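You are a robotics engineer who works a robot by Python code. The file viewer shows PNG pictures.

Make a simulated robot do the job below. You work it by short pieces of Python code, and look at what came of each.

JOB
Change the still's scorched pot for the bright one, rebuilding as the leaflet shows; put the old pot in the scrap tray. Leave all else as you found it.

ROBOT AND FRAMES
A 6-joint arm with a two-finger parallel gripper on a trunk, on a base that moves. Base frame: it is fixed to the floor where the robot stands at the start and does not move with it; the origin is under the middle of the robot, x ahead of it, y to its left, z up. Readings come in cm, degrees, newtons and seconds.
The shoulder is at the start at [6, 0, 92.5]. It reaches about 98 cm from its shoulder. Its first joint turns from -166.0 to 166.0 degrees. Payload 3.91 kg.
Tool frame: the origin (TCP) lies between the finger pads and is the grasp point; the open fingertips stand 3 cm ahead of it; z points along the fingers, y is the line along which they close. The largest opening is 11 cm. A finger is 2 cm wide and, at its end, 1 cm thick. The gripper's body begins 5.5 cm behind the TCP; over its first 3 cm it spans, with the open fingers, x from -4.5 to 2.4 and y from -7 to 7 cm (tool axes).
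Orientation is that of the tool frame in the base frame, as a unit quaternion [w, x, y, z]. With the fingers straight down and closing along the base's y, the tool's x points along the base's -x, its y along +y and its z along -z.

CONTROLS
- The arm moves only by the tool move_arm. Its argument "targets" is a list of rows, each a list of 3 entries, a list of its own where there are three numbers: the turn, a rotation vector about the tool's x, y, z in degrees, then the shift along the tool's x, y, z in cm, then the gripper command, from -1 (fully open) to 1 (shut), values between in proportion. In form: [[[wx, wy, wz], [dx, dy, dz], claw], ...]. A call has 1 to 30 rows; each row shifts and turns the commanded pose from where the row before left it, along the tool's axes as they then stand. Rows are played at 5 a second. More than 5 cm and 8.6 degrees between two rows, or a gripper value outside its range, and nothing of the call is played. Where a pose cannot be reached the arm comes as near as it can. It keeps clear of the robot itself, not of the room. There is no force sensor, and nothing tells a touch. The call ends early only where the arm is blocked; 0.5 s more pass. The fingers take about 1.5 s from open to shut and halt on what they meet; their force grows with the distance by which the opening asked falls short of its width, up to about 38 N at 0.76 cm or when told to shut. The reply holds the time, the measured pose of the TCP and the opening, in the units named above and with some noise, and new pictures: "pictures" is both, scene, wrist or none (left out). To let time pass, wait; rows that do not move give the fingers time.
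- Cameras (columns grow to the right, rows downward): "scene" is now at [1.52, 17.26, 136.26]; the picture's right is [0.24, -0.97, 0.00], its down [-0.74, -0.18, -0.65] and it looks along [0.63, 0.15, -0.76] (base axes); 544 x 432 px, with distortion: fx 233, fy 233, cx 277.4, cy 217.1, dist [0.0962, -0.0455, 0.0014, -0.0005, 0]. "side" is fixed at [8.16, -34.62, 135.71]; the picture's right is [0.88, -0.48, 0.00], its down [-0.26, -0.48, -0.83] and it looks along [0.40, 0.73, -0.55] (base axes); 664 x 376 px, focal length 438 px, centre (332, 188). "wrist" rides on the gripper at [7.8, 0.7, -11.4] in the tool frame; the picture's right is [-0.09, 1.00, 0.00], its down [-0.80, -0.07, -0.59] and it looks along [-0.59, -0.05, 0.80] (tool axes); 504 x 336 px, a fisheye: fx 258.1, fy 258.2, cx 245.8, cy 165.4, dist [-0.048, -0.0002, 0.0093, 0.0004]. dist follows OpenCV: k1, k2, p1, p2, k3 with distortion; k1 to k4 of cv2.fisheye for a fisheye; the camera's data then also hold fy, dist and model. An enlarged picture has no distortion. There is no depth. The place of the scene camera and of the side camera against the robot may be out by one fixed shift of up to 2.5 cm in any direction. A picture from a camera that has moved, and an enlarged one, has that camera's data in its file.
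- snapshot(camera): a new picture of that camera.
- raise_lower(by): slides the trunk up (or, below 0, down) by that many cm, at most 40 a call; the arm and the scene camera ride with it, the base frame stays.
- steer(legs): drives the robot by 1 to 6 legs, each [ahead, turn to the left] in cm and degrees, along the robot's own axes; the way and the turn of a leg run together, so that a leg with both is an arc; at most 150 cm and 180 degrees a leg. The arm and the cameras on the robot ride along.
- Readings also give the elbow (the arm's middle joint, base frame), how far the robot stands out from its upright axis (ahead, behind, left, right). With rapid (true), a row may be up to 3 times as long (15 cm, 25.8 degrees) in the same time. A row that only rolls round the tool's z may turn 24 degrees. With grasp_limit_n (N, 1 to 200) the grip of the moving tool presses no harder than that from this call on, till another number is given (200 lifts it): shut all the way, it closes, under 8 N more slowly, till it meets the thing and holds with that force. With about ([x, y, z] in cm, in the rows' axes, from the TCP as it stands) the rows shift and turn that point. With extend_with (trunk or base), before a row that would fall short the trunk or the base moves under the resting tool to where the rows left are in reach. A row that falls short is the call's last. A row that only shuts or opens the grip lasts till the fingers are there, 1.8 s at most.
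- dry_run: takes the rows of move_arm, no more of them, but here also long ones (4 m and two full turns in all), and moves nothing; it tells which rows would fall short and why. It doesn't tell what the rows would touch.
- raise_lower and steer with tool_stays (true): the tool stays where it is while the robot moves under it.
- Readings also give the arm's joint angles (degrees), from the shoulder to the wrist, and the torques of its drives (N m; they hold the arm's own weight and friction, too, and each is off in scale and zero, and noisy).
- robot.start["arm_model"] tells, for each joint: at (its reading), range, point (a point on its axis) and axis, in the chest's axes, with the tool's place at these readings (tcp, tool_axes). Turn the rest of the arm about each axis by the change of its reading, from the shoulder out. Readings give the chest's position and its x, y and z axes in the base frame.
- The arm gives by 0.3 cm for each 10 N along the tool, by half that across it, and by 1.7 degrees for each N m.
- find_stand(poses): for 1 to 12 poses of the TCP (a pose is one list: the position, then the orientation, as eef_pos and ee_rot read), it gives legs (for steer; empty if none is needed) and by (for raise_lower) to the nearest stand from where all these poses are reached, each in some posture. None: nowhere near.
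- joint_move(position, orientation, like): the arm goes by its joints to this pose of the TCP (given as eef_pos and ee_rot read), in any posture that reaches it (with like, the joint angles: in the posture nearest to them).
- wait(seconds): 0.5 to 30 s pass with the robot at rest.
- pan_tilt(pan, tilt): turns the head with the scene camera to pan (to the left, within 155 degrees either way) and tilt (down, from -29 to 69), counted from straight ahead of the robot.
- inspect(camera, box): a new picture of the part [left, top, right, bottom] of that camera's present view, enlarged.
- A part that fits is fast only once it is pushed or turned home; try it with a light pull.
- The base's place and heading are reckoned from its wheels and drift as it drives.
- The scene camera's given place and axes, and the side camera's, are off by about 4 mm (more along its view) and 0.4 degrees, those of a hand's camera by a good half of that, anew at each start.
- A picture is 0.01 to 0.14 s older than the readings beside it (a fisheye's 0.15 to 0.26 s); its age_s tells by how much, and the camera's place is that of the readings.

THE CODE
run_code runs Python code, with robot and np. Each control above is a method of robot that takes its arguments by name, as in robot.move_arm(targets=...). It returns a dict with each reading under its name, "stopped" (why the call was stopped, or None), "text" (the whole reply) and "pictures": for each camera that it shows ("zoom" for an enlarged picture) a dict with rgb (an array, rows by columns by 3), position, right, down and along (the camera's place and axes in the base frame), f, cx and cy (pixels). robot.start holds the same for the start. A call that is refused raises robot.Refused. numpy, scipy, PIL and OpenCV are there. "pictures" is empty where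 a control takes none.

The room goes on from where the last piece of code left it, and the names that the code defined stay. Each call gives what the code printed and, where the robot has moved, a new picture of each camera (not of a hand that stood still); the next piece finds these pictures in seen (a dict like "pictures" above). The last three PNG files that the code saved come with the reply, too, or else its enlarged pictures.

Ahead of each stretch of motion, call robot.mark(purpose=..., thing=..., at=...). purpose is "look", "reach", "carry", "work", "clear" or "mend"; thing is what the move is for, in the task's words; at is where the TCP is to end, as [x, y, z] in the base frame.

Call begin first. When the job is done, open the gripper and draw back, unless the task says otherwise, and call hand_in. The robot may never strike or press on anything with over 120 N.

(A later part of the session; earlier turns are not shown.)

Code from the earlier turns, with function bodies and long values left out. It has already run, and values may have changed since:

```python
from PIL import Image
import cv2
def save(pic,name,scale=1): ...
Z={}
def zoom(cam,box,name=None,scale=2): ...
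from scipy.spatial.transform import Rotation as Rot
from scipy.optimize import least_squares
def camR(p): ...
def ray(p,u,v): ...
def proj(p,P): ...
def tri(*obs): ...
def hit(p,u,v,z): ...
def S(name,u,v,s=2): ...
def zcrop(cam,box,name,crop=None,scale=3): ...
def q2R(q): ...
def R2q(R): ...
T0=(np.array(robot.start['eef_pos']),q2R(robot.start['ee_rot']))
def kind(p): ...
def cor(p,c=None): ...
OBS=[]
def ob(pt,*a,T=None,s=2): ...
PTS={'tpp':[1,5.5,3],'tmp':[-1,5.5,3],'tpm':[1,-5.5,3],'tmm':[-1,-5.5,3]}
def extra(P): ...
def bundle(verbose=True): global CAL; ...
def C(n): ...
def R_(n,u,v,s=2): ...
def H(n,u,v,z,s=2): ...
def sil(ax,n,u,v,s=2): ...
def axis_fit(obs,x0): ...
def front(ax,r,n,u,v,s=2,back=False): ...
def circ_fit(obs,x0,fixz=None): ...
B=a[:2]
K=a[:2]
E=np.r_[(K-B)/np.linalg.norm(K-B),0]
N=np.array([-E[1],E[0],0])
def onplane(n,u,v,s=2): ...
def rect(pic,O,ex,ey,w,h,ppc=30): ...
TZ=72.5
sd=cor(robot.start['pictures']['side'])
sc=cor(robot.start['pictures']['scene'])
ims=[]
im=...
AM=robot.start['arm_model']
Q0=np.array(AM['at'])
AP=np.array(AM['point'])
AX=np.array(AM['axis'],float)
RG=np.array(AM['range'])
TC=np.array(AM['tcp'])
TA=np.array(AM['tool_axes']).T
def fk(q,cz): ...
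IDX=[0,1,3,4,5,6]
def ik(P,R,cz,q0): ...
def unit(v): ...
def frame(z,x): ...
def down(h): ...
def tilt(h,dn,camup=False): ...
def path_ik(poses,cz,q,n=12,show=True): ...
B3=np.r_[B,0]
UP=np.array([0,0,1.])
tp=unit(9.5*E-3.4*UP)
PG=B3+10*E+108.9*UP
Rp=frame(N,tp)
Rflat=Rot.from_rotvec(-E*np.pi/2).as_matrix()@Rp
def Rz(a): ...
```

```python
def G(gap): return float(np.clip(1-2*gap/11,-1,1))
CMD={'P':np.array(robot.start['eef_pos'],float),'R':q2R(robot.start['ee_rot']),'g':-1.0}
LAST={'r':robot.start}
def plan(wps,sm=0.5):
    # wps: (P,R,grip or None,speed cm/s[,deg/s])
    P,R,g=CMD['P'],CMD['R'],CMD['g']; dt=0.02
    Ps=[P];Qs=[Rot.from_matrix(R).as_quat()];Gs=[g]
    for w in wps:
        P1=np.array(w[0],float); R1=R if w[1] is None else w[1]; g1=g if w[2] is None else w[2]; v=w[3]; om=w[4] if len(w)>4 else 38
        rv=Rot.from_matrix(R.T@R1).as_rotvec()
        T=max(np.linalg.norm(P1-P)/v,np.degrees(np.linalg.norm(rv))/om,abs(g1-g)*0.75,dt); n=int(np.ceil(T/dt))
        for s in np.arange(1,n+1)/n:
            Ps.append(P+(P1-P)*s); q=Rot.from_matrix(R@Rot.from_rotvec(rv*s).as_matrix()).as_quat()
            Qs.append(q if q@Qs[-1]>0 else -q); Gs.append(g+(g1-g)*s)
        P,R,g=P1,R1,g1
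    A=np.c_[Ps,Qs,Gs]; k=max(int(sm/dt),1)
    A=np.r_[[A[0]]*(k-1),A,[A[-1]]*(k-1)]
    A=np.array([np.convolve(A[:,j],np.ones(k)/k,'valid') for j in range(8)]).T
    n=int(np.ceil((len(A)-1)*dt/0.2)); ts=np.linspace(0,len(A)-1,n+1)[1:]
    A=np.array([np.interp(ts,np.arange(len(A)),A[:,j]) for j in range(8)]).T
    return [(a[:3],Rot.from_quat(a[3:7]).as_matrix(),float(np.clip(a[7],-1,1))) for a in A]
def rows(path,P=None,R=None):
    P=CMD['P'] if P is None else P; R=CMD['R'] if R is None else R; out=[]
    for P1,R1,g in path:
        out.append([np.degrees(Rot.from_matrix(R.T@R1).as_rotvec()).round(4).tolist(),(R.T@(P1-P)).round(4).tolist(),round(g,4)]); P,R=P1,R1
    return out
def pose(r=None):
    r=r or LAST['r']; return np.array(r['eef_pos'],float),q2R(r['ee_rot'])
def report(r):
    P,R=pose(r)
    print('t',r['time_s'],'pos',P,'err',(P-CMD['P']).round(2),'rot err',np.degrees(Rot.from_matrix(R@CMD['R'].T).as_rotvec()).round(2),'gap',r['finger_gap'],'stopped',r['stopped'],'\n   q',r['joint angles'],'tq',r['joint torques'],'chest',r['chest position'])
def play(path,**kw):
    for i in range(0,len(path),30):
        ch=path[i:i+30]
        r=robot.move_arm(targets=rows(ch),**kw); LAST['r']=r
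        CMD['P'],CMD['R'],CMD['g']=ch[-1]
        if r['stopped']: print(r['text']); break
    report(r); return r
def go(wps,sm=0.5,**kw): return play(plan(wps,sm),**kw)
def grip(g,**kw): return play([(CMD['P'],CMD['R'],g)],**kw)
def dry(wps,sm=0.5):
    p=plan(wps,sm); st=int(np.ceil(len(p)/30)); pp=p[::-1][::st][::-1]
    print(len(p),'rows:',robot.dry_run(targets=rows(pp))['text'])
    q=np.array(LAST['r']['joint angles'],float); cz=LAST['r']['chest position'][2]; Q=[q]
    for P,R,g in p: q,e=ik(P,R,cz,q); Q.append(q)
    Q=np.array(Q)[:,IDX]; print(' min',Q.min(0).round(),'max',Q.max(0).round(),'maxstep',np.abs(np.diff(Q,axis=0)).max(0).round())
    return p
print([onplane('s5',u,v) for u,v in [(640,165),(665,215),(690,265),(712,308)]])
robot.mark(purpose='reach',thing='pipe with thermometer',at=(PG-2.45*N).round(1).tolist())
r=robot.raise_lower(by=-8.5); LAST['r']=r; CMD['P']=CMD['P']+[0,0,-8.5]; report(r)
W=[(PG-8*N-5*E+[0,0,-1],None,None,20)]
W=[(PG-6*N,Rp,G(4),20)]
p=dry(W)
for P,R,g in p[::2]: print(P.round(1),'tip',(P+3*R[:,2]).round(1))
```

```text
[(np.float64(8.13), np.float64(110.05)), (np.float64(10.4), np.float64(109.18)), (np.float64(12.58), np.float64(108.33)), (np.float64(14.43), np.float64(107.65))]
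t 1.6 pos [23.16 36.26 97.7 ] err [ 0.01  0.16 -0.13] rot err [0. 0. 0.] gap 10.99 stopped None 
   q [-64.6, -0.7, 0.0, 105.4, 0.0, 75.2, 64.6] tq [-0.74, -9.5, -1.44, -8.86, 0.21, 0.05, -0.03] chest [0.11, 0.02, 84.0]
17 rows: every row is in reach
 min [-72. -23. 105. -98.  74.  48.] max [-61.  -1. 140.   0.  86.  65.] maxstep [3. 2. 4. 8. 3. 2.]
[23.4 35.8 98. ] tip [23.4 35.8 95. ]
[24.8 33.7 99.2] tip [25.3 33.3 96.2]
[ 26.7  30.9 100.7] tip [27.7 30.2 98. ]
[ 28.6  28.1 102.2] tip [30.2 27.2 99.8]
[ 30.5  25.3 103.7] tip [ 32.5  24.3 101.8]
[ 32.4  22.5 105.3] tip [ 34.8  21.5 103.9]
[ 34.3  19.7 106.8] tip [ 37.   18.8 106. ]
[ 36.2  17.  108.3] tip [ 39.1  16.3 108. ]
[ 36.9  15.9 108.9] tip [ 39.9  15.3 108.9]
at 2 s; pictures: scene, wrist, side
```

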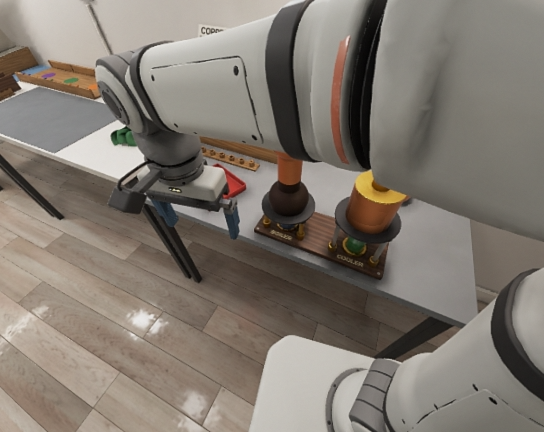

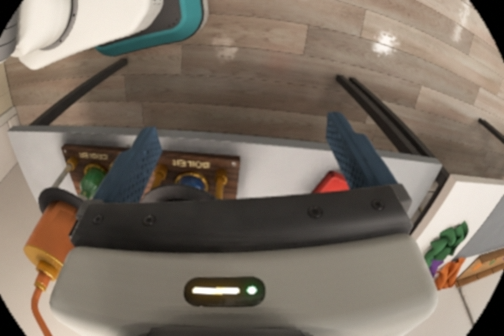

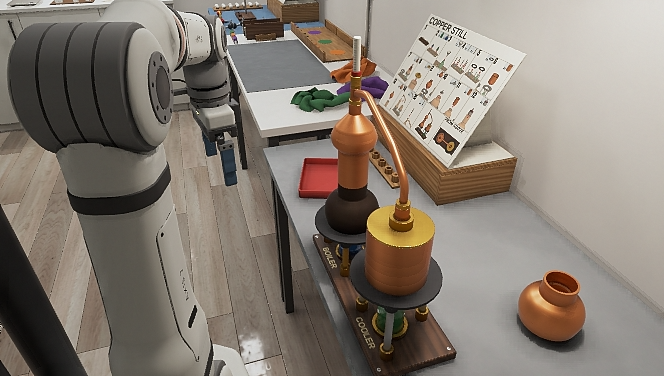

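```python
CMD['P']=np.array([23.15,36.17,97.8]); CMD['R']=down(0)
tp=unit(np.cos(np.radians(20.5))*E-np.sin(np.radians(20.5))*UP); Rp=frame(N,tp)
PG=B3+9.6*E+109.45*UP
r=go([(PG-6*N,Rp,G(4),20)])
zoom('side',[290,50,420,160],'s6')
zoom('wrist',[150,40,350,220],'w3')
zoom('scene',[200,80,420,260],'c6')
```

```text
t 5.8 pos [ 36.95  16.21 109.42] err [-0.04 -0.08 -0.03] rot err [ 0.1  -0.14 -0.29] gap 4.0 stopped None 
   q [-61.7, -22.8, 0.0, 139.2, -98.1, 74.3, 48.1] tq [-0.35, -0.77, -1.51, -8.74, -0.81, 0.58, -0.06] chest [0.11, 0.01, 84.0]
at 6 s; pictures: scene, wrist, side, s6.png, w3.png, c6.png
```

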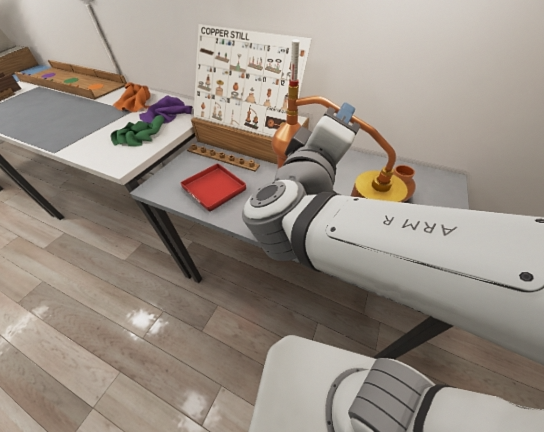

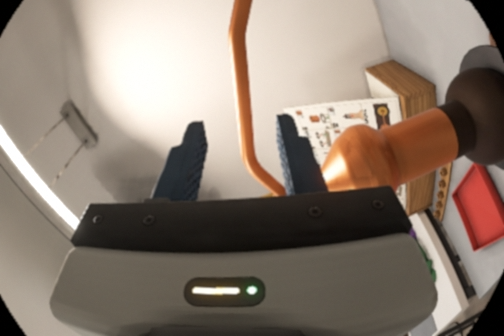

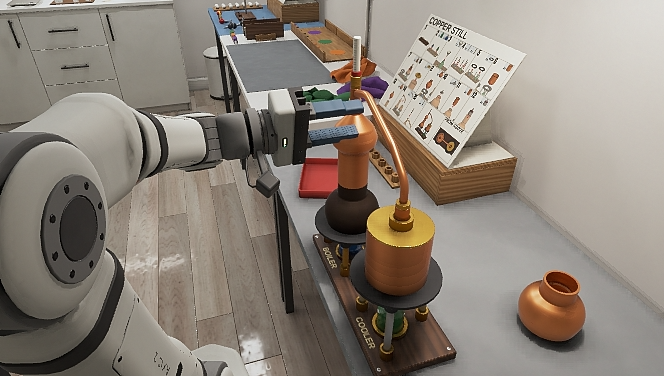

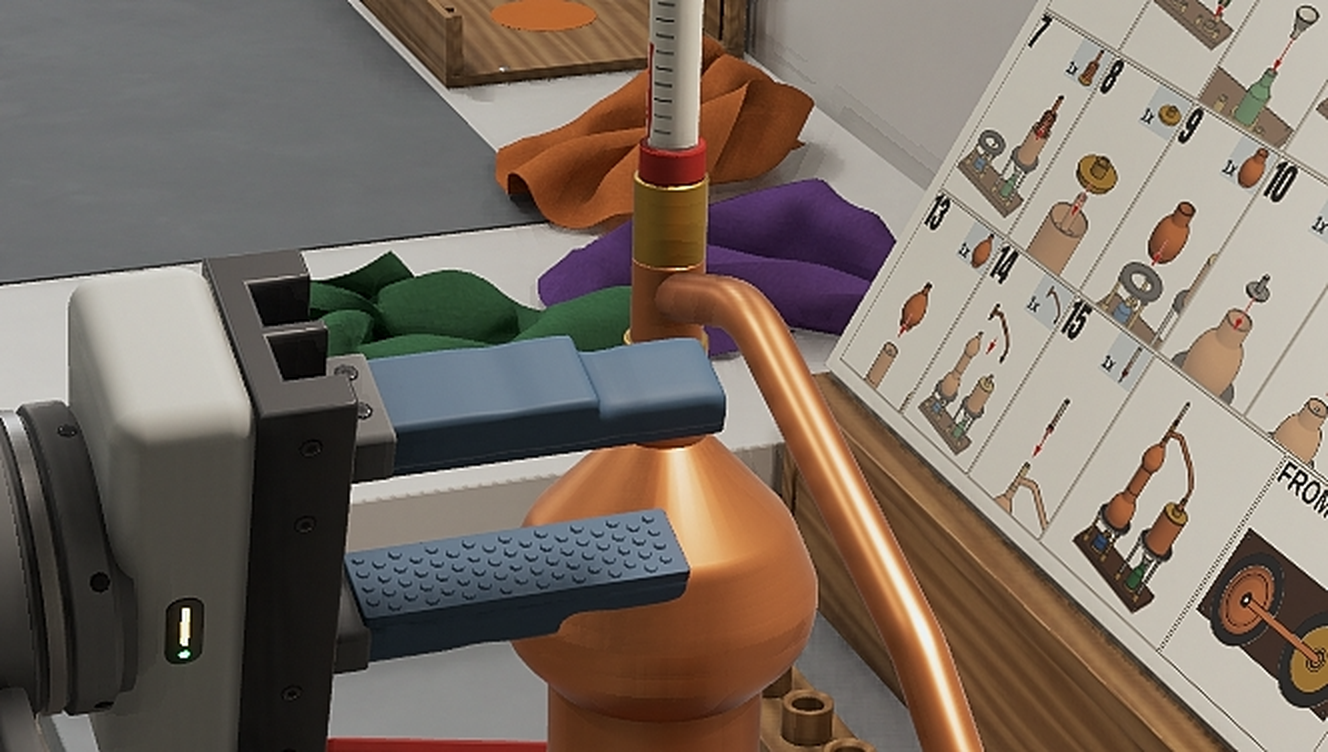

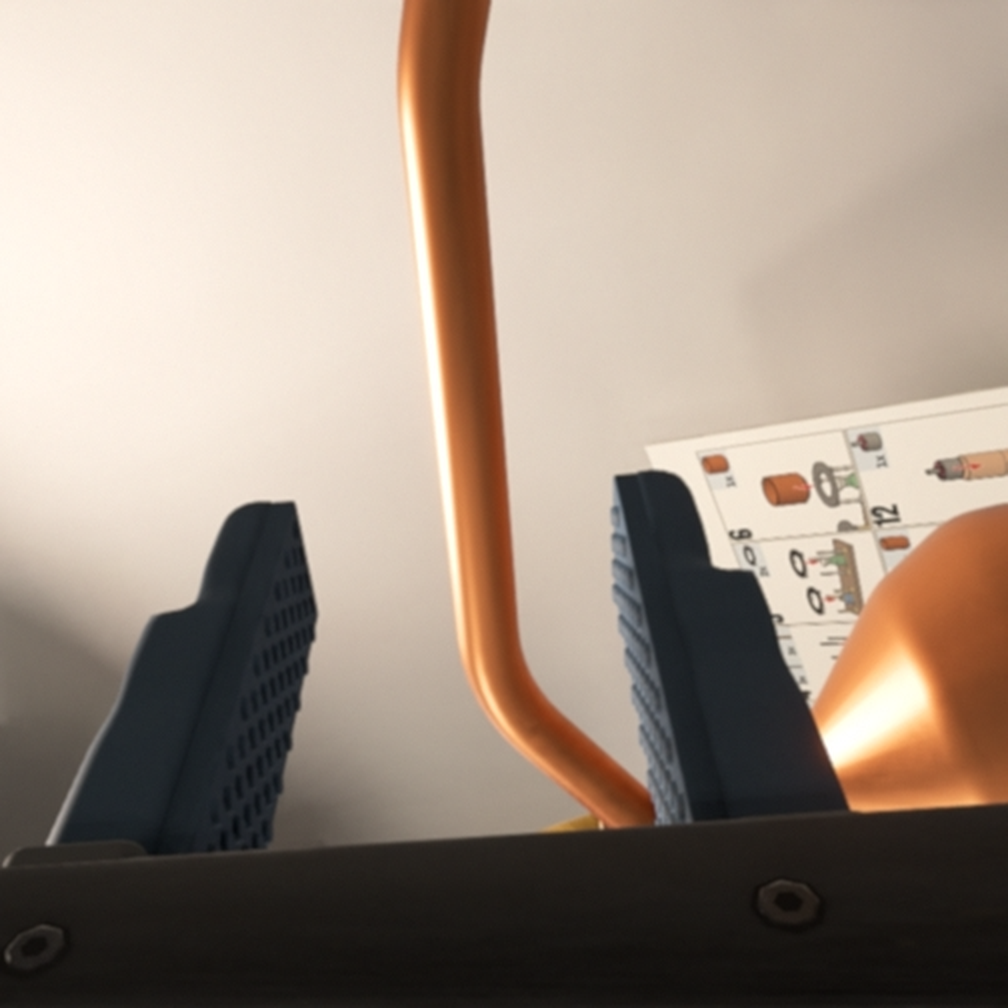

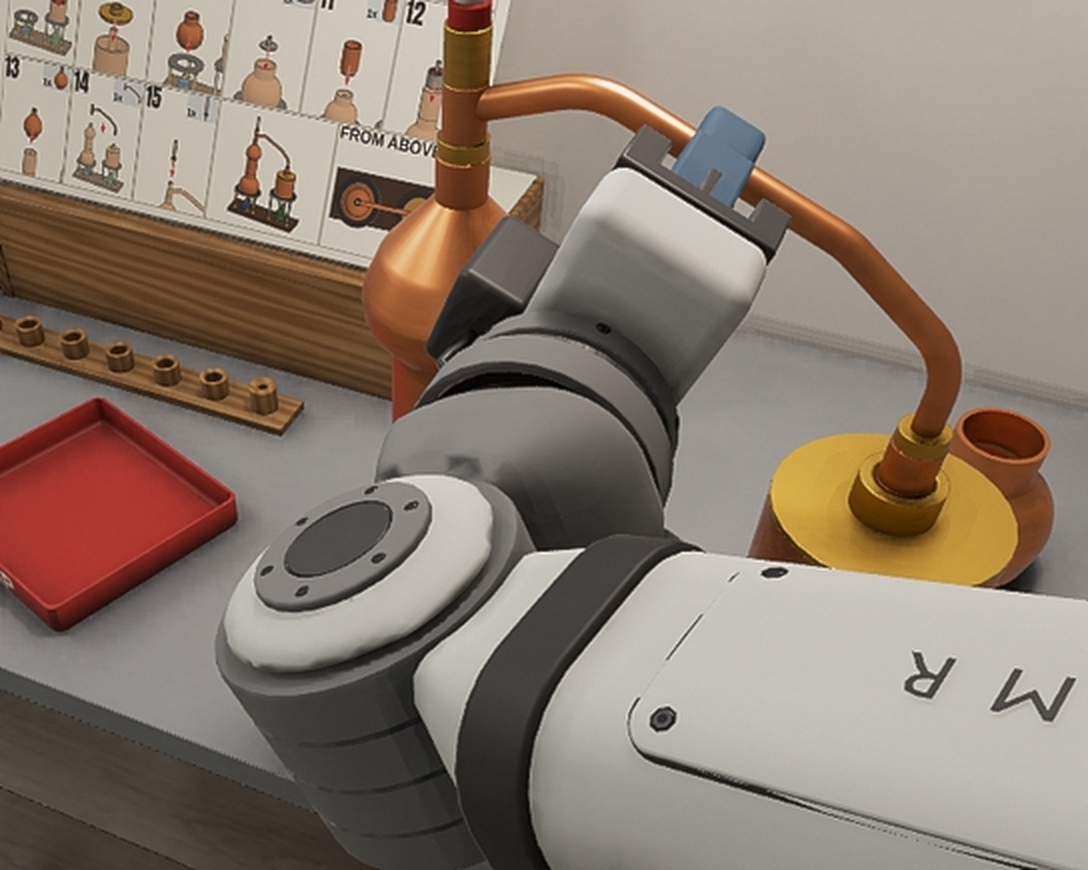

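```python
for i in range(3):
    for c in ('wrist','scene'):
        p=robot.snapshot(camera=c)['pictures'][c]; print(c,p['position'],p['right'],p['along'])
w0=robot.start['pictures']['wrist']
print(T0[1].T@(w0['position']-T0[0]),camR(w0)@T0[1])
Pm,Rm=pose(); print(Rm.T@(Z['w3']['position']-Pm),camR(Z['w3'])@Rm)
zoom('scene',[258,35,330,135],'refT_c')
zoom('scene',[345,135,425,205],'refK_c')
zoom('scene',[190,20,315,140],'leaf_c')
```

```text
wrist [ 24.44  11.47 105.92] [ 0.0829  0.4257 -0.9011] [0.8894 0.3763 0.2596]
scene [  1.52  17.25 127.8 ] [ 0.2383 -0.9712  0.    ] [ 0.6301  0.1545 -0.761 ]
wrist [ 24.44  11.47 105.92] [ 0.0829  0.4257 -0.9011] [0.8894 0.3763 0.2596]
scene [  1.52  17.25 127.8 ] [ 0.2383 -0.9712  0.    ] [ 0.6301  0.1545 -0.761 ]
wrist [ 24.44  11.47 105.92] [ 0.0829  0.4257 -0.9011] [0.8894 0.3763 0.2596]
scene [  1.52  17.25 127.8 ] [ 0.2383 -0.9712  0.    ] [ 0.6301  0.1545 -0.761 ]
[  7.83760574   0.73239426 -11.20425521] [[-0.08849943  0.99609943  0.0013692 ]
 [-0.80039214 -0.07030786 -0.59534222]
 [-0.59289412 -0.05370588  0.80348159]]
[  7.78977792   0.78227485 -11.39846946] [[-8.85488837e-02  9.96108684e-01 -8.33301838e-04]
 [-7.99750975e-01 -7.15977968e-02 -5.96039817e-01]
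 [-5.93742617e-01 -5.21122949e-02  8.02982082e-01]]
at 6 s; pictures: refT_c.png, refK_c.png, leaf_c.png
```

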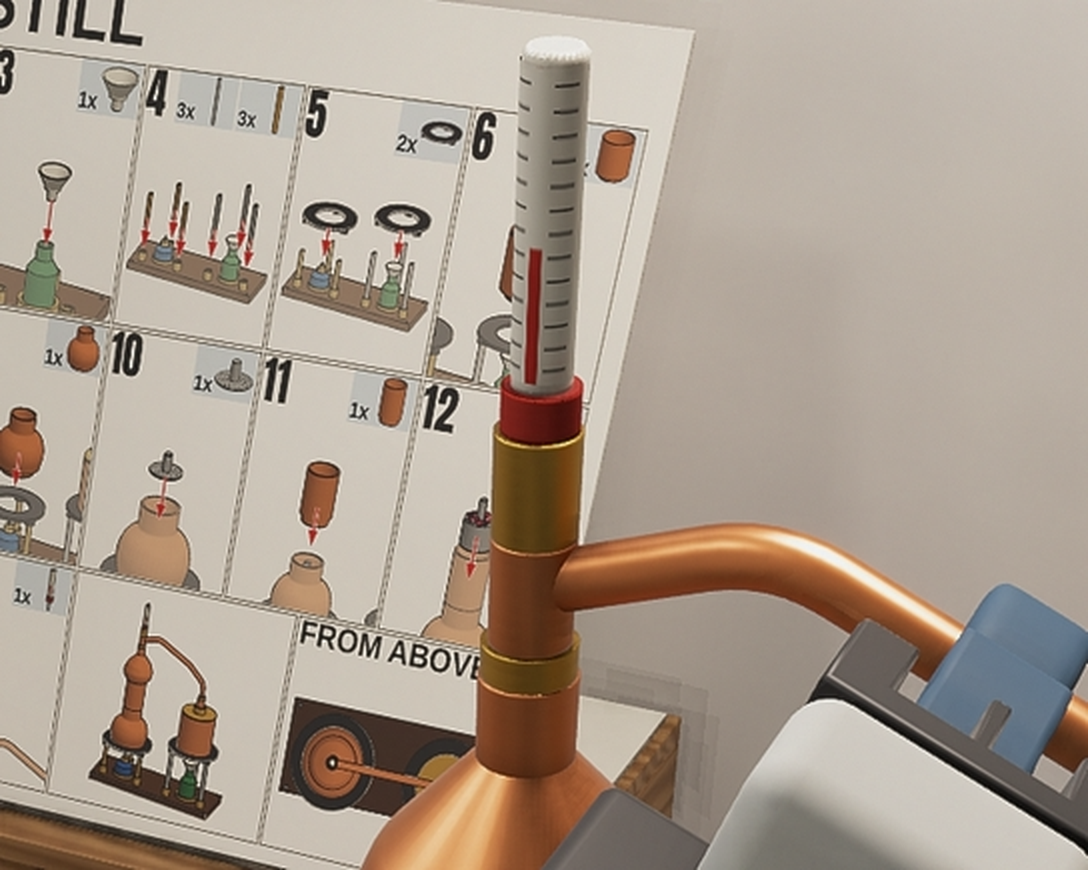

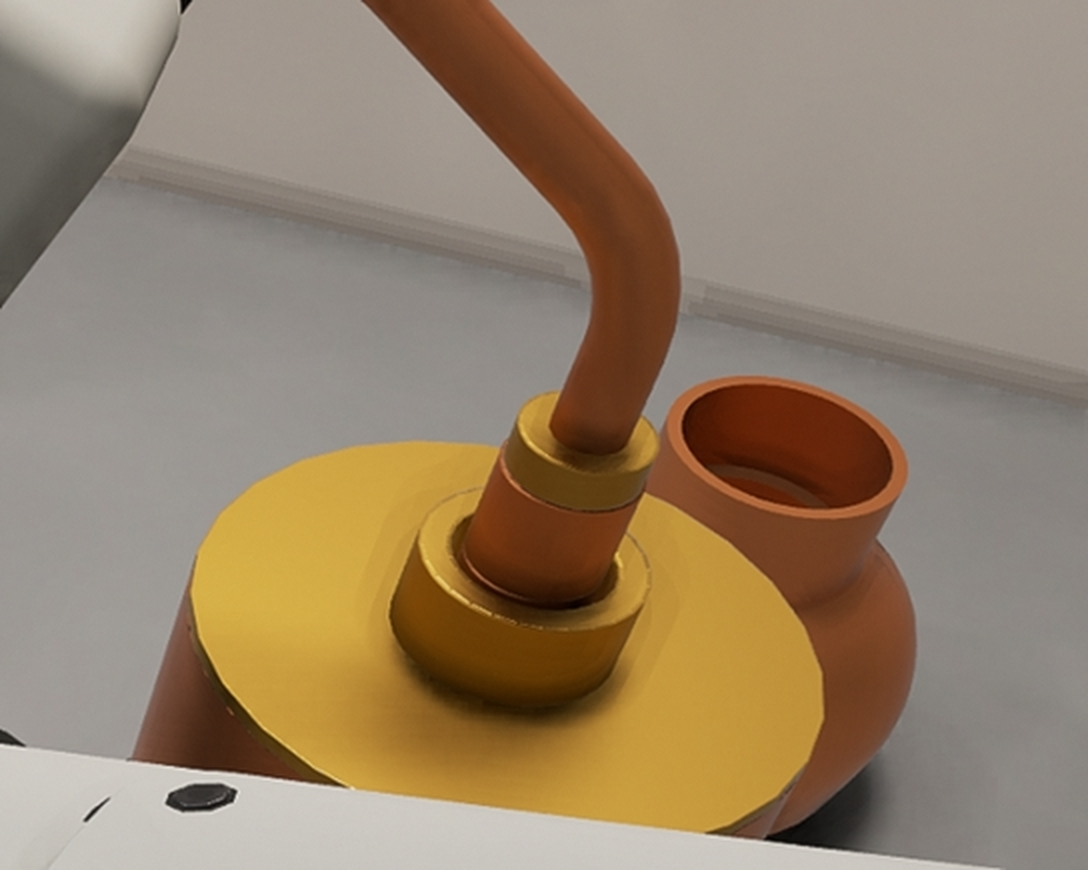

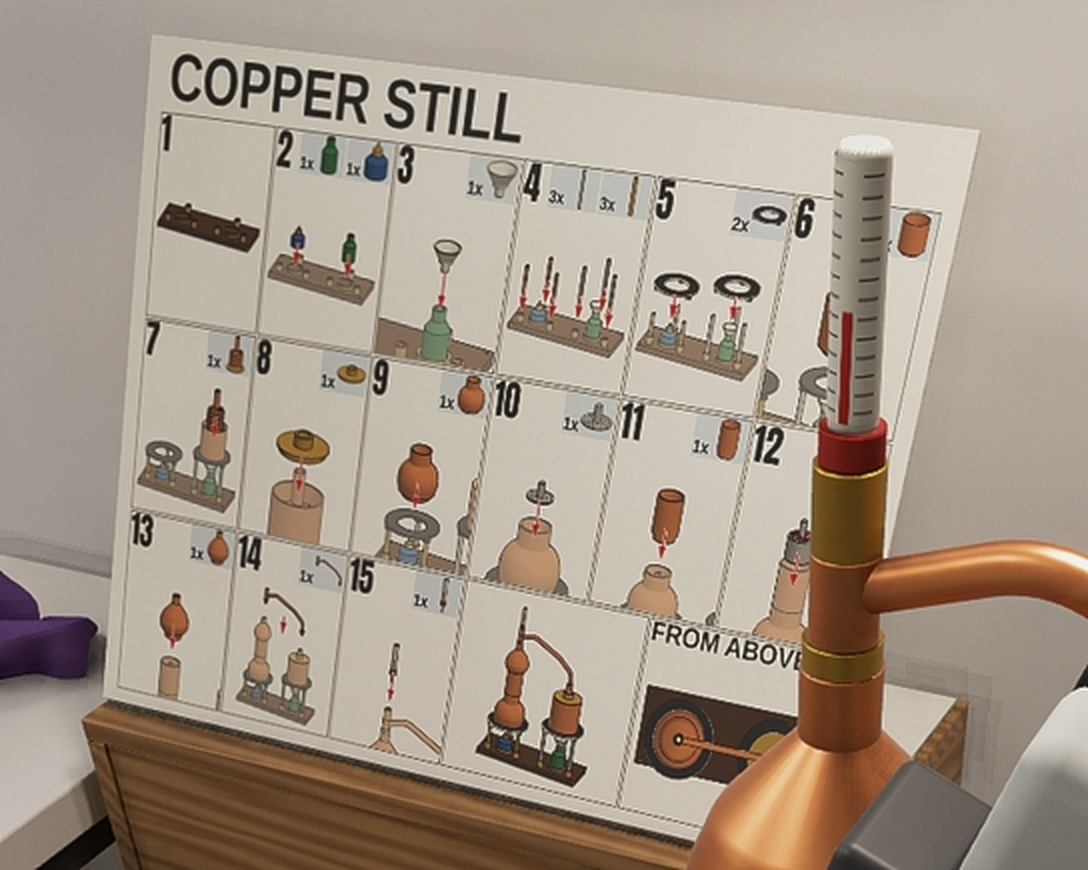

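```python
MP=np.array([7.8,0.72,-11.36])
MR=Rot.from_matrix([camR(w0)@down(0),camR(Z['w3'])@Rm,camR(Z['w3'])@CMD['R']]).mean().as_matrix()
def toolpose(p=None):
    p=p or robot.snapshot(camera='wrist')['pictures']['wrist']
    R=Rot.from_matrix(camR(p).T@MR).as_matrix(); return np.array(p['position'])-R@MP,R
T0n=toolpose(w0); T1=toolpose(Z['w3'])
print(T0n[0],T1[0],CMD['P'],np.degrees(Rot.from_matrix(T1[1]@CMD['R'].T).as_rotvec()),np.degrees(Rot.from_matrix(T0n[1]@down(0).T).as_rotvec()))
OBS[:]=[(n,u,v,pt,(T0n if T is T0 else T)) for n,u,v,pt,T in OBS]; T0=T0n
ob('g1',('s6',310,448),('w3',35,948),T=T1)
ob('g2',('s6',305,524),T=T1)
ob('g3',('s6',291,693),('w3',788,902),T=T1)
ob('led',('s6',184,654),T=T1)
for k,v in {'a_pp':[.93,2,3],'a_mp':[-.93,2,3],'a_pm':[.93,-2,3],'a_mm':[-.93,-2,3]}.items():
    print(k,(proj(C('s6'),T1[0]+T1[1]@v)*2).round(),(proj(C('w3'),T1[0]+T1[1]@v)*2).round())
ob('ttop',('s1',577,85),('refT_c',558,49))
ob('lfTR',('leaf_c',980,130)); 
zoom('side',[420,5,540,75],'s7')
zoom('scene',[180,130,290,220],'c7')
zoom('side',[335,60,385,125],'refT_s')
```

```text
[ 23.1129362   36.1095865  106.17455642] [ 36.91479667  16.26762332 109.35078106] [ 36.98899053  16.28519743 109.45      ] [ 0.06701017 -0.08785711 -0.21140283] [ 0.06930935 -0.11307028  0.04293349]
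a_pp [[691. 561.]] [[596. 471.]]
a_mp [[664. 502.]] [[599. 585.]]
a_pm [[721. 427.]] [[316. 494.]]
a_mm [[692. 367.]] [[337. 604.]]
at 6 s; pictures: s7.png, c7.png, refT_s.png
```

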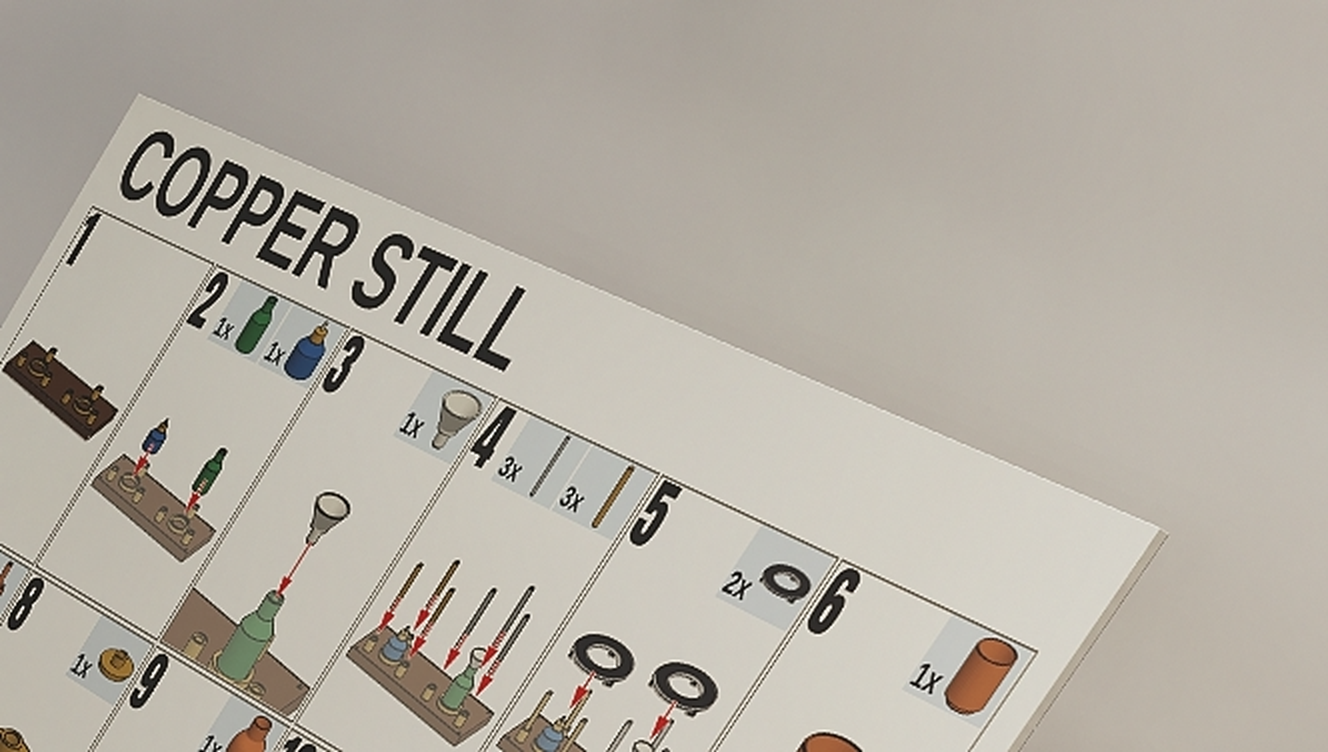

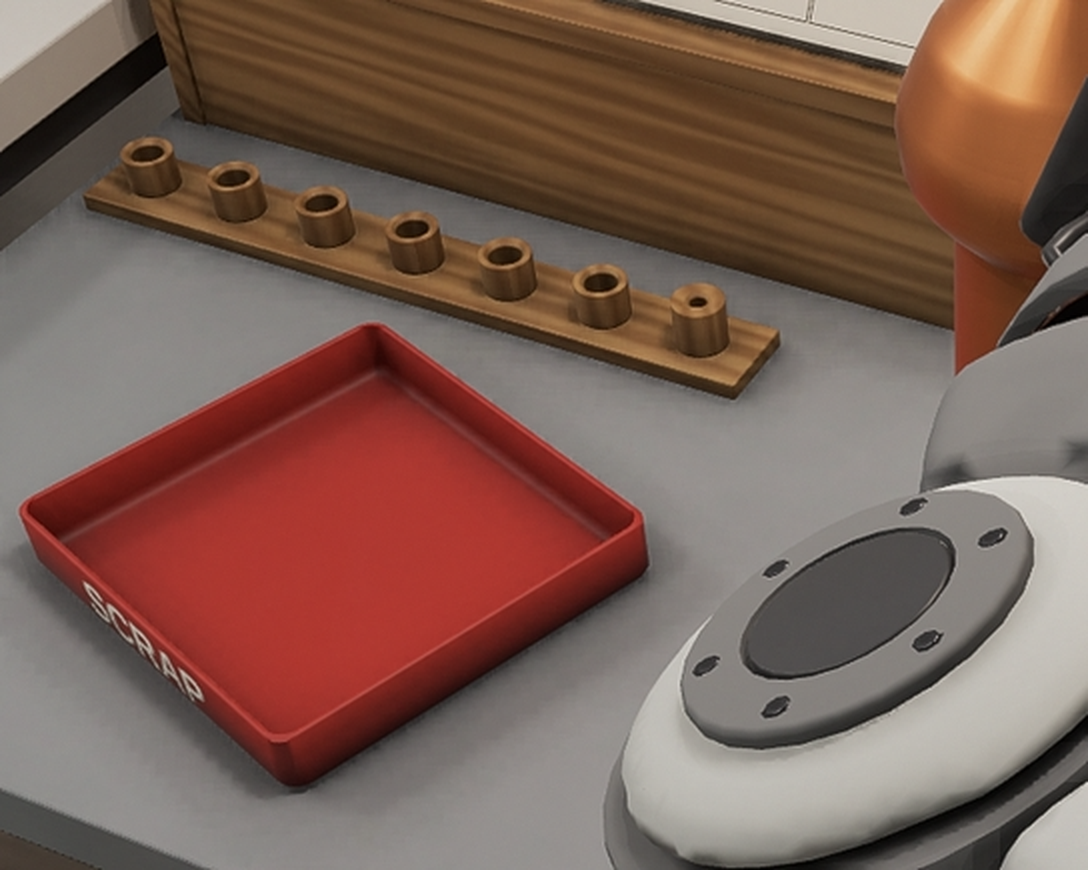

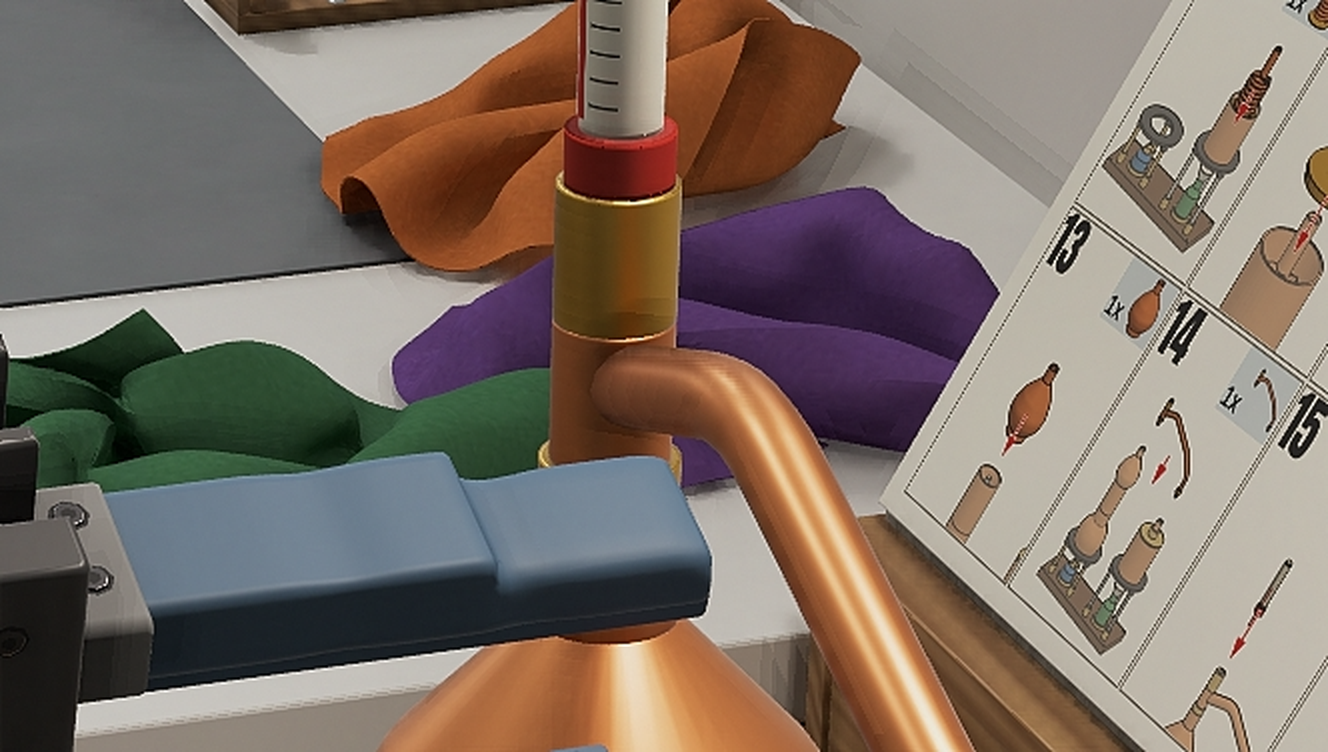

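```python
ob('lfTR',('s7',1159,527),('w3',645,446))
ob('lfTL',('s7',139,93),('leaf_c',153,35))
ob('h1',('c7',698,302))
ob('a_pp',('s6',689,568),('w3',614,476),T=T1)
ob('a_mp',('s6',663,509),T=T1)
ob('a_pm',('s6',723,430),('w3',295,502),T=T1)
ob('a_mm',('w3',316,612),T=T1)
for k,v in {'a_pp':[.93,2.2,3],'a_mp':[-.93,2.2,3],'a_pm':[.93,-2.2,3],'a_mm':[-.93,-2.2,3]}.items(): PTS[k]=np.array(v)
def extra(P):
    r=[]
    r+=[(P['tpp'][1]-5.7)/.2,(P['tmp'][1]-P['tpp'][1])/.02,(P['tpm'][1]+P['tpp'][1])/.02,(P['tmm'][1]+P['tpp'][1])/.02]
    for a,b,s in (('a_pp','tpp',1),('a_mp','tmp',1),('a_pm','tpm',-1),('a_mm','tmm',-1)): r+=list((P[a]+[0,s*3.495,0]-P[b])/.02)
    r+=[(P['tpp'][2]-3)/.06]
    r+=[(P['tpp'][0]+P['tmp'][0])/.03,(P['tpm'][0]+P['tmm'][0])/.03,(P['tpp'][0]-P['tpm'][0])/.03]
    r+=[(P['tpp'][2]-P[k][2])/.02 for k in ('tmp','tpm','tmm')]
    r+=list((P['g1']*[1,-1,1]-P['g4'])/.03)+list((P['g2']*[1,-1,1]-P['g3'])/.03)+[(P['g1'][0]-P['g2'][0])/.03,(P['g1'][2]-P['g2'][2])/.03]
    r+=list((P['fs1']*[-1,1,1]-P['fs2'])/.04)
    r+=[(P['Ls'][2]-P['Rs'][2])/.03,(P['h2'][2]-P['h3'][2])/.03,(P['lfTL'][2]-P['lfTR'][2])/.03]
    return r
bundle()
a,e=axis_fit([('s2',492,230),('s2',491,390),('s2',658,230),('s2',651,390),('c3',456,340),('c3',457,450),('c3',619,340),('c3',608,455)],[45,25,2.7]);print('col',a,e)
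a2,e=axis_fit([('s1',520,580),('s1',605,580),('refT_c',477,730),('refT_c',577,730)],[45,25,1]);print('headneck',a2,e)
a3,e=axis_fit([('s2',797,535),('s2',879,545),('c4',530,255),('c4',594,280),('refK_c',482,500),('refK_c',626,540)],[41,5,1]);print('cooler tube',a3,e)
```

```text
CAL [-0.14 -0.15  0.39 -0.02 -0.31  0.06  0.28  0.07 -0.17 -0.44  0.44 -0.
  0.27 -0.05 -0.15 -0.01  0.    0.1  -0.9  -0.54  0.91]
Ls [41.01 32.92 73.77] [0.13 0.12 0.17]
Rs [34.57 -1.29 73.76] [0.13 0.12 0.17]
a_mm [-0.94 -2.2   2.97] [0.03 0.04 0.05]
a_mp [-0.95  2.16  2.97] [0.03 0.04 0.05]
a_pm [ 0.95 -2.18  2.96] [0.03 0.04 0.05]
a_pp [0.94 2.18 2.97] [0.03 0.04 0.05]
fs1 [ 0.57 -7.07 -4.92] [0.04 0.06 0.05]
fs2 [-0.53 -7.06 -4.92] [0.04 0.06 0.05]
g1 [ 2.39 -4.54 -6.47] [0.03 0.03 0.04]
g2 [ 2.39 -2.51 -6.48] [0.03 0.03 0.04]
g3 [ 2.38  2.53 -6.49] [0.04 0.02 0.04]
g4 [ 2.39  4.58 -6.48] [0.04 0.03 0.04]
h1 [70.95 44.72 74.69] [0.32 0.22 0.27]
h2 [71.72 49.06 74.35] [0.32 0.26 0.28]
h3 [72.48 53.44 74.35] [0.33 0.28 0.28]
led [ 2.52  0.66 -8.89] [0.05 0.03 0.04]
lfTL [ 97.95  69.45 108.65] [0.44 0.37 0.12]
lfTR [ 90.12  28.23 108.65] [0.34 0.17 0.12]
tLF [46.8  80.48 71.89] [0.28 0.48 0.41]
tmm [-0.95 -5.68  2.97] [0.03 0.04 0.05]
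tmp [-0.95  5.65  2.97] [0.03 0.03 0.05]
tpm [ 0.95 -5.66  2.97] [0.03 0.03 0.05]
tpp [0.94 5.66 2.97] [0.02 0.03 0.05]
ttop [ 44.59  24.57 118.51] [0.1  0.09 0.07]
rms 6.35 [('c2', 'tpp', [-2.8, 1.1]), ('w3', 'g1', [-70.4, 3.3]), ('w3', 'a_pp', [-2.7, 0.5]), ('w3', 'a_pm', [2.9, -0.4]), ('w3', 'a_mm', [3.1, -0.0])]
col [44.71 24.65  2.83] [ 0.01 -0.03 -0.05  0.03  0.02  0.    0.02  0.  ]
headneck [44.7  24.62  1.07] [-0.01 -0.01  0.01  0.01]
cooler tube [40.98  4.96  1.11] [-0.01 -0.01  0.04 -0.01 -0.03  0.02]
at 6 s; pictures: none, as the robot has not moved
```

```python
OBS[:]=[(n,u,v,('g2' if (n=='w3' and pt=='g1') else pt),T) for n,u,v,pt,T in OBS]
def extra(P):
    r=[]
    r+=[(P['tpp'][1]-5.7)/.2,(P['tmp'][1]-P['tpp'][1])/.02,(P['tpm'][1]+P['tpp'][1])/.02,(P['tmm'][1]+P['tpp'][1])/.02]
    for a,b in (('a_pp','tpp'),('a_mp','tmp'),('a_pm','tpm'),('a_mm','tmm')): r+=list((P[a]-P[b])[[0,2]]/.02)
    r+=[(P['a_mp'][1]-P['a_pp'][1])/.02,(P['a_pm'][1]+P['a_pp'][1])/.02,(P['a_mm'][1]+P['a_pp'][1])/.02]
    r+=[(P['tpp'][2]-3)/.06]
    r+=[(P['tpp'][0]+P['tmp'][0])/.03,(P['tpm'][0]+P['tmm'][0])/.03,(P['tpp'][0]-P['tpm'][0])/.03]
    r+=[(P['tpp'][2]-P[k][2])/.02 for k in ('tmp','tpm','tmm')]
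    r+=list((P['g1']*[1,-1,1]-P['g4'])/.03)+list((P['g2']*[1,-1,1]-P['g3'])/.03)+[(P['g1'][0]-P['g2'][0])/.03,(P['g1'][2]-P['g2'][2])/.03]
    r+=list((P['fs1']*[-1,1,1]-P['fs2'])/.04)
    r+=[(P['Ls'][2]-P['Rs'][2])/.03,(P['h2'][2]-P['h3'][2])/.03,(P['lfTL'][2]-P['lfTR'][2])/.03]
    return r
bundle()
a,e=axis_fit([('s2',492,230),('s2',491,390),('s2',658,230),('s2',651,390),('c3',456,340),('c3',457,450),('c3',619,340),('c3',608,455)],[45,25,2.7]);print('col',a,e)
a2,e=axis_fit([('s1',520,580),('s1',605,580),('refT_c',477,730),('refT_c',577,730)],[45,25,1]);print('headneck',a2,e)
a3,e=axis_fit([('s2',797,535),('s2',879,545),('c4',530,255),('c4',594,280),('refK_c',482,500),('refK_c',626,540)],[41,5,1]);print('cooler tube',a3,e)
def copper_edges(n,v,u0,u1,s=2):
    im=cv2.resize(Z[n]['rgb'],None,fx=s,fy=s,interpolation=cv2.INTER_CUBIC).astype(float)
    row=im[v-1:v+2,u0:u1].mean(0); g=np.linalg.norm(np.diff(row,axis=0),axis=1)
    return [(i+u0+1,round(g[i])) for i in range(1,len(g)-1) if g[i]>=g[i-1] and g[i]>g[i+1] and g[i]>6]
for v in (150,350,550): print('w3',v,copper_edges('w3',v,380,540))
for v in (400,500,580): print('s6',v,copper_edges('s6',v,740+int((v-400)*.48),860+int((v-400)*.48)))
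```

```text
CAL [-0.13 -0.17  0.42 -0.   -0.29  0.06  0.28  0.08 -0.17 -0.43  0.37 -0.01
  0.29 -0.04 -0.06 -0.03  0.07  0.07 -0.86 -0.48  0.89]
Ls [40.97 32.87 73.83] [0.14 0.12 0.17]
Rs [34.54 -1.27 73.83] [0.13 0.12 0.17]
a_mm [-0.94 -2.26  2.94] [0.03 0.03 0.06]
a_mp [-0.95  2.25  2.95] [0.03 0.03 0.06]
a_pm [ 0.95 -2.25  2.94] [0.03 0.03 0.06]
a_pp [0.93 2.25 2.95] [0.03 0.03 0.05]
fs1 [ 0.56 -7.07 -4.91] [0.04 0.06 0.05]
fs2 [-0.54 -7.07 -4.92] [0.04 0.06 0.05]
g1 [ 2.37 -4.56 -6.47] [0.03 0.03 0.04]
g2 [ 2.37 -2.49 -6.46] [0.03 0.02 0.04]
g3 [ 2.37  2.51 -6.47] [0.04 0.02 0.04]
g4 [ 2.37  4.57 -6.47] [0.04 0.03 0.04]
h1 [70.79 44.58 74.8 ] [0.33 0.22 0.27]
h2 [71.55 48.9  74.48] [0.33 0.26 0.28]
h3 [72.3  53.26 74.48] [0.33 0.27 0.28]
led [ 2.5   0.67 -8.85] [0.05 0.03 0.04]
lfTL [ 97.67  69.21 108.66] [0.44 0.37 0.12]
lfTR [ 89.92  28.16 108.66] [0.35 0.17 0.12]
tLF [46.69 80.18 72.05] [0.28 0.48 0.41]
tmm [-0.94 -5.57  2.94] [0.03 0.04 0.05]
tmp [-0.95  5.57  2.94] [0.03 0.04 0.05]
tpm [ 0.95 -5.57  2.94] [0.03 0.04 0.05]
tpp [0.93 5.57 2.94] [0.02 0.04 0.05]
ttop [ 44.57  24.57 118.48] [0.1  0.09 0.07]
rms 0.54 [('c2', 'tpp', [-2.1, 1.1]), ('s6', 'a_pp', [-0.1, 1.9]), ('s6', 'a_pm', [0.0, -2.7])]
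col [44.66 24.62  2.82] [ 0.01 -0.03 -0.05  0.03  0.02  0.    0.02  0.  ]
headneck [44.67 24.61  1.07] [-0.01 -0.01  0.01  0.01]
cooler tube [40.95  4.97  1.11] [-0.02 -0.01  0.04 -0.   -0.02  0.02]
w3 150 [(401, 11), (406, 22), (415, 31), (417, 35), (419, 32), (421, 25), (423, 17), (425, 10), (427, 7), (479, 7), (483, 59)]
w3 350 [(427, 15), (437, 30), (439, 41), (441, 36), (443, 22), (445, 12), (447, 9), (449, 9), (493, 7), (497, 52), (499, 47)]
w3 550 [(447, 18), (449, 22), (457, 37), (459, 36), (469, 7), (471, 9), (473, 8), (475, 7), (485, 8), (487, 7), (489, 6), (513, 46)]
s6 400 [(765, 87), (775, 9), (779, 6), (781, 6), (783, 7), (785, 14), (787, 24), (789, 34), (795, 25), (797, 24), (801, 13), (803, 26), (805, 27), (811, 20), (813, 25), (815, 26), (817, 23), (821, 6), (823, 9), (826, 27), (829, 12), (843, 7), (845, 8), (847, 9), (849, 9), (854, 12), (856, 21)]
s6 500 [(792, 40), (795, 41), (798, 18), (810, 8), (814, 12), (816, 10), (833, 6), (835, 12), (837, 23), (839, 27), (845, 20), (853, 35), (855, 27), (863, 29), (865, 32), (867, 29), (869, 17), (871, 7), (874, 29), (877, 49), (880, 16), (883, 6), (889, 10), (905, 8)]
s6 580 [(850, 9), (852, 13), (856, 11), (873, 8), (875, 14), (877, 22), (879, 21), (881, 13), (885, 11), (891, 32), (893, 35), (901, 12), (905, 37), (907, 33), (911, 8), (914, 21), (918, 40), (920, 18), (929, 6), (943, 9)]
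at 6 s; pictures: none, as the robot has not moved
```

```python
B=np.array([44.66,24.62]); K=np.array([40.95,4.97]); B3=np.r_[B,0]; K3=np.r_[K,0]
E=np.r_[(K-B)/np.linalg.norm(K-B),0]; N=np.array([-E[1],E[0],0]); print(np.linalg.norm(K-B),N)
def plane_pt(n,u,v,s=2):
    o,d=R_(n,u,v,s); return o+d*((B3-o)@N/(d@N))
for v,u0,u1 in [(150,401,483),(350,427,498),(550,448,513)]:
    a,b=plane_pt('w3',u0,v),plane_pt('w3',u1,v); m=(a+b)/2
    print((T1[1].T@(m-T1[0])).round(2),'dia',np.linalg.norm(a-b).round(2),'e,z',((m-B3)@E).round(2),m[2].round(2))
for v,u0,u1 in [(400,765,826),(500,810,877),(580,850,918)]:
    a,b=plane_pt('s6',u0,v),plane_pt('s6',u1,v); m=(a+b)/2
    print((T1[1].T@(m-T1[0])).round(2),'e,z',((m-B3)@E).round(2),m[2].round(2))
print('col/pot',front(B,2.82,'s2',570,425),front(B,2.82,'c3',532,500),'head/col',front(B,2.82,'s2',575,245),front(B,2.82,'c3',537,355),'head top',front(B,1.07,'s1',565,551),front(B,1.07,'refT_c',528,696))
print('newpot rim',circ_fit([('np',655,190,2.2),('np',760,133,2.2),('np',972,280,2.2),('np',870,347,2.2),('np',730,303,2.2),('np',890,175,2.2),('refK_c',666,430),('refK_c',755,376),('refK_c',908,465),('refK_c',822,519),('refK_c',730,497),('refK_c',850,399)],[66,0,82,2.7]))
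print('tray',[H('c7',u,v,74.6) for u,v in [(277,742),(643,515),(370,322),(20,510)]],H('c7',296,787,72.3),tri((C('s2'),283/2,431/2),(C('c7'),277/2,740/2)))
```

```text
19.99716479904089 [ 0.9826393 -0.1855263  0.       ]
[4.77 0.16 6.07] dia 1.18 e,z 14.07 107.53
[1.84 0.17 6.06] dia 1.14 e,z 11.32 108.55
[-1.79  0.14  6.06] dia 1.17 e,z 7.93 109.86
[-1.81  0.16  6.06] e,z 7.9 109.85
[1.27 0.24 6.06] e,z 10.76 108.68
[3.71 0.22 6.07] e,z 13.05 107.84
col/pot 91.97 91.99 head/col 99.01 99.04 head top 107.61 107.54
newpot rim (array([67.2 , -7.  , 82.46,  2.86]), array([-0.06,  0.05, -0.  , -0.06, -0.04,  0.06, -0.02, -0.1 ,  0.02,
        0.06,  0.06,  0.03,  0.  ]))
tray [array([44.94, 50.57, 74.6 ]), array([58.45, 42.6 , 74.6 ]), array([66.77, 56.79, 74.6 ]), array([53.37, 64.57, 74.6 ])] [45.06 50.51 72.3 ] (array([45.07, 50.66, 74.47]), [0.04, 0.04])
at 6 s; pictures: none, as the robot has not moved
```

```python
Pg=CMD['P']+CMD['R']@np.array([0,0.17,3.72])
robot.mark(purpose='reach',thing='pipe with thermometer',at=Pg.round(1).tolist())
p=plan([(Pg,None,G(2.4),6)]); p.append((Pg,Rp,1.0))
r=play(p)
PIPE_CMD=(CMD['P'].copy(),CMD['R'].copy()); PIPE_T=toolpose(); print(PIPE_T[0])
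zoom('side',[290,50,420,160],'s8')
zoom('wrist',[150,0,350,220],'w_pipe0')
zoom('scene',[260,60,420,210],'c8')
```

```text
t 7.9 pos [ 40.66  15.69 109.25] err [ 0.    0.03 -0.04] rot err [ 0.25 -0.24 -0.13] gap 1.06 stopped None 
   q [-53.4, -20.3, 0.0, 137.7, -102.6, 67.3, 50.7] tq [-0.64, -1.67, -1.46, -9.05, -0.72, 0.7, -0.13] chest [0.11, 0.01, 84.0]
[ 40.42212758  15.63063364 109.3405036 ]
at 8 s; pictures: scene, wrist, side, s8.png, w_pipe0.png, c8.png
```

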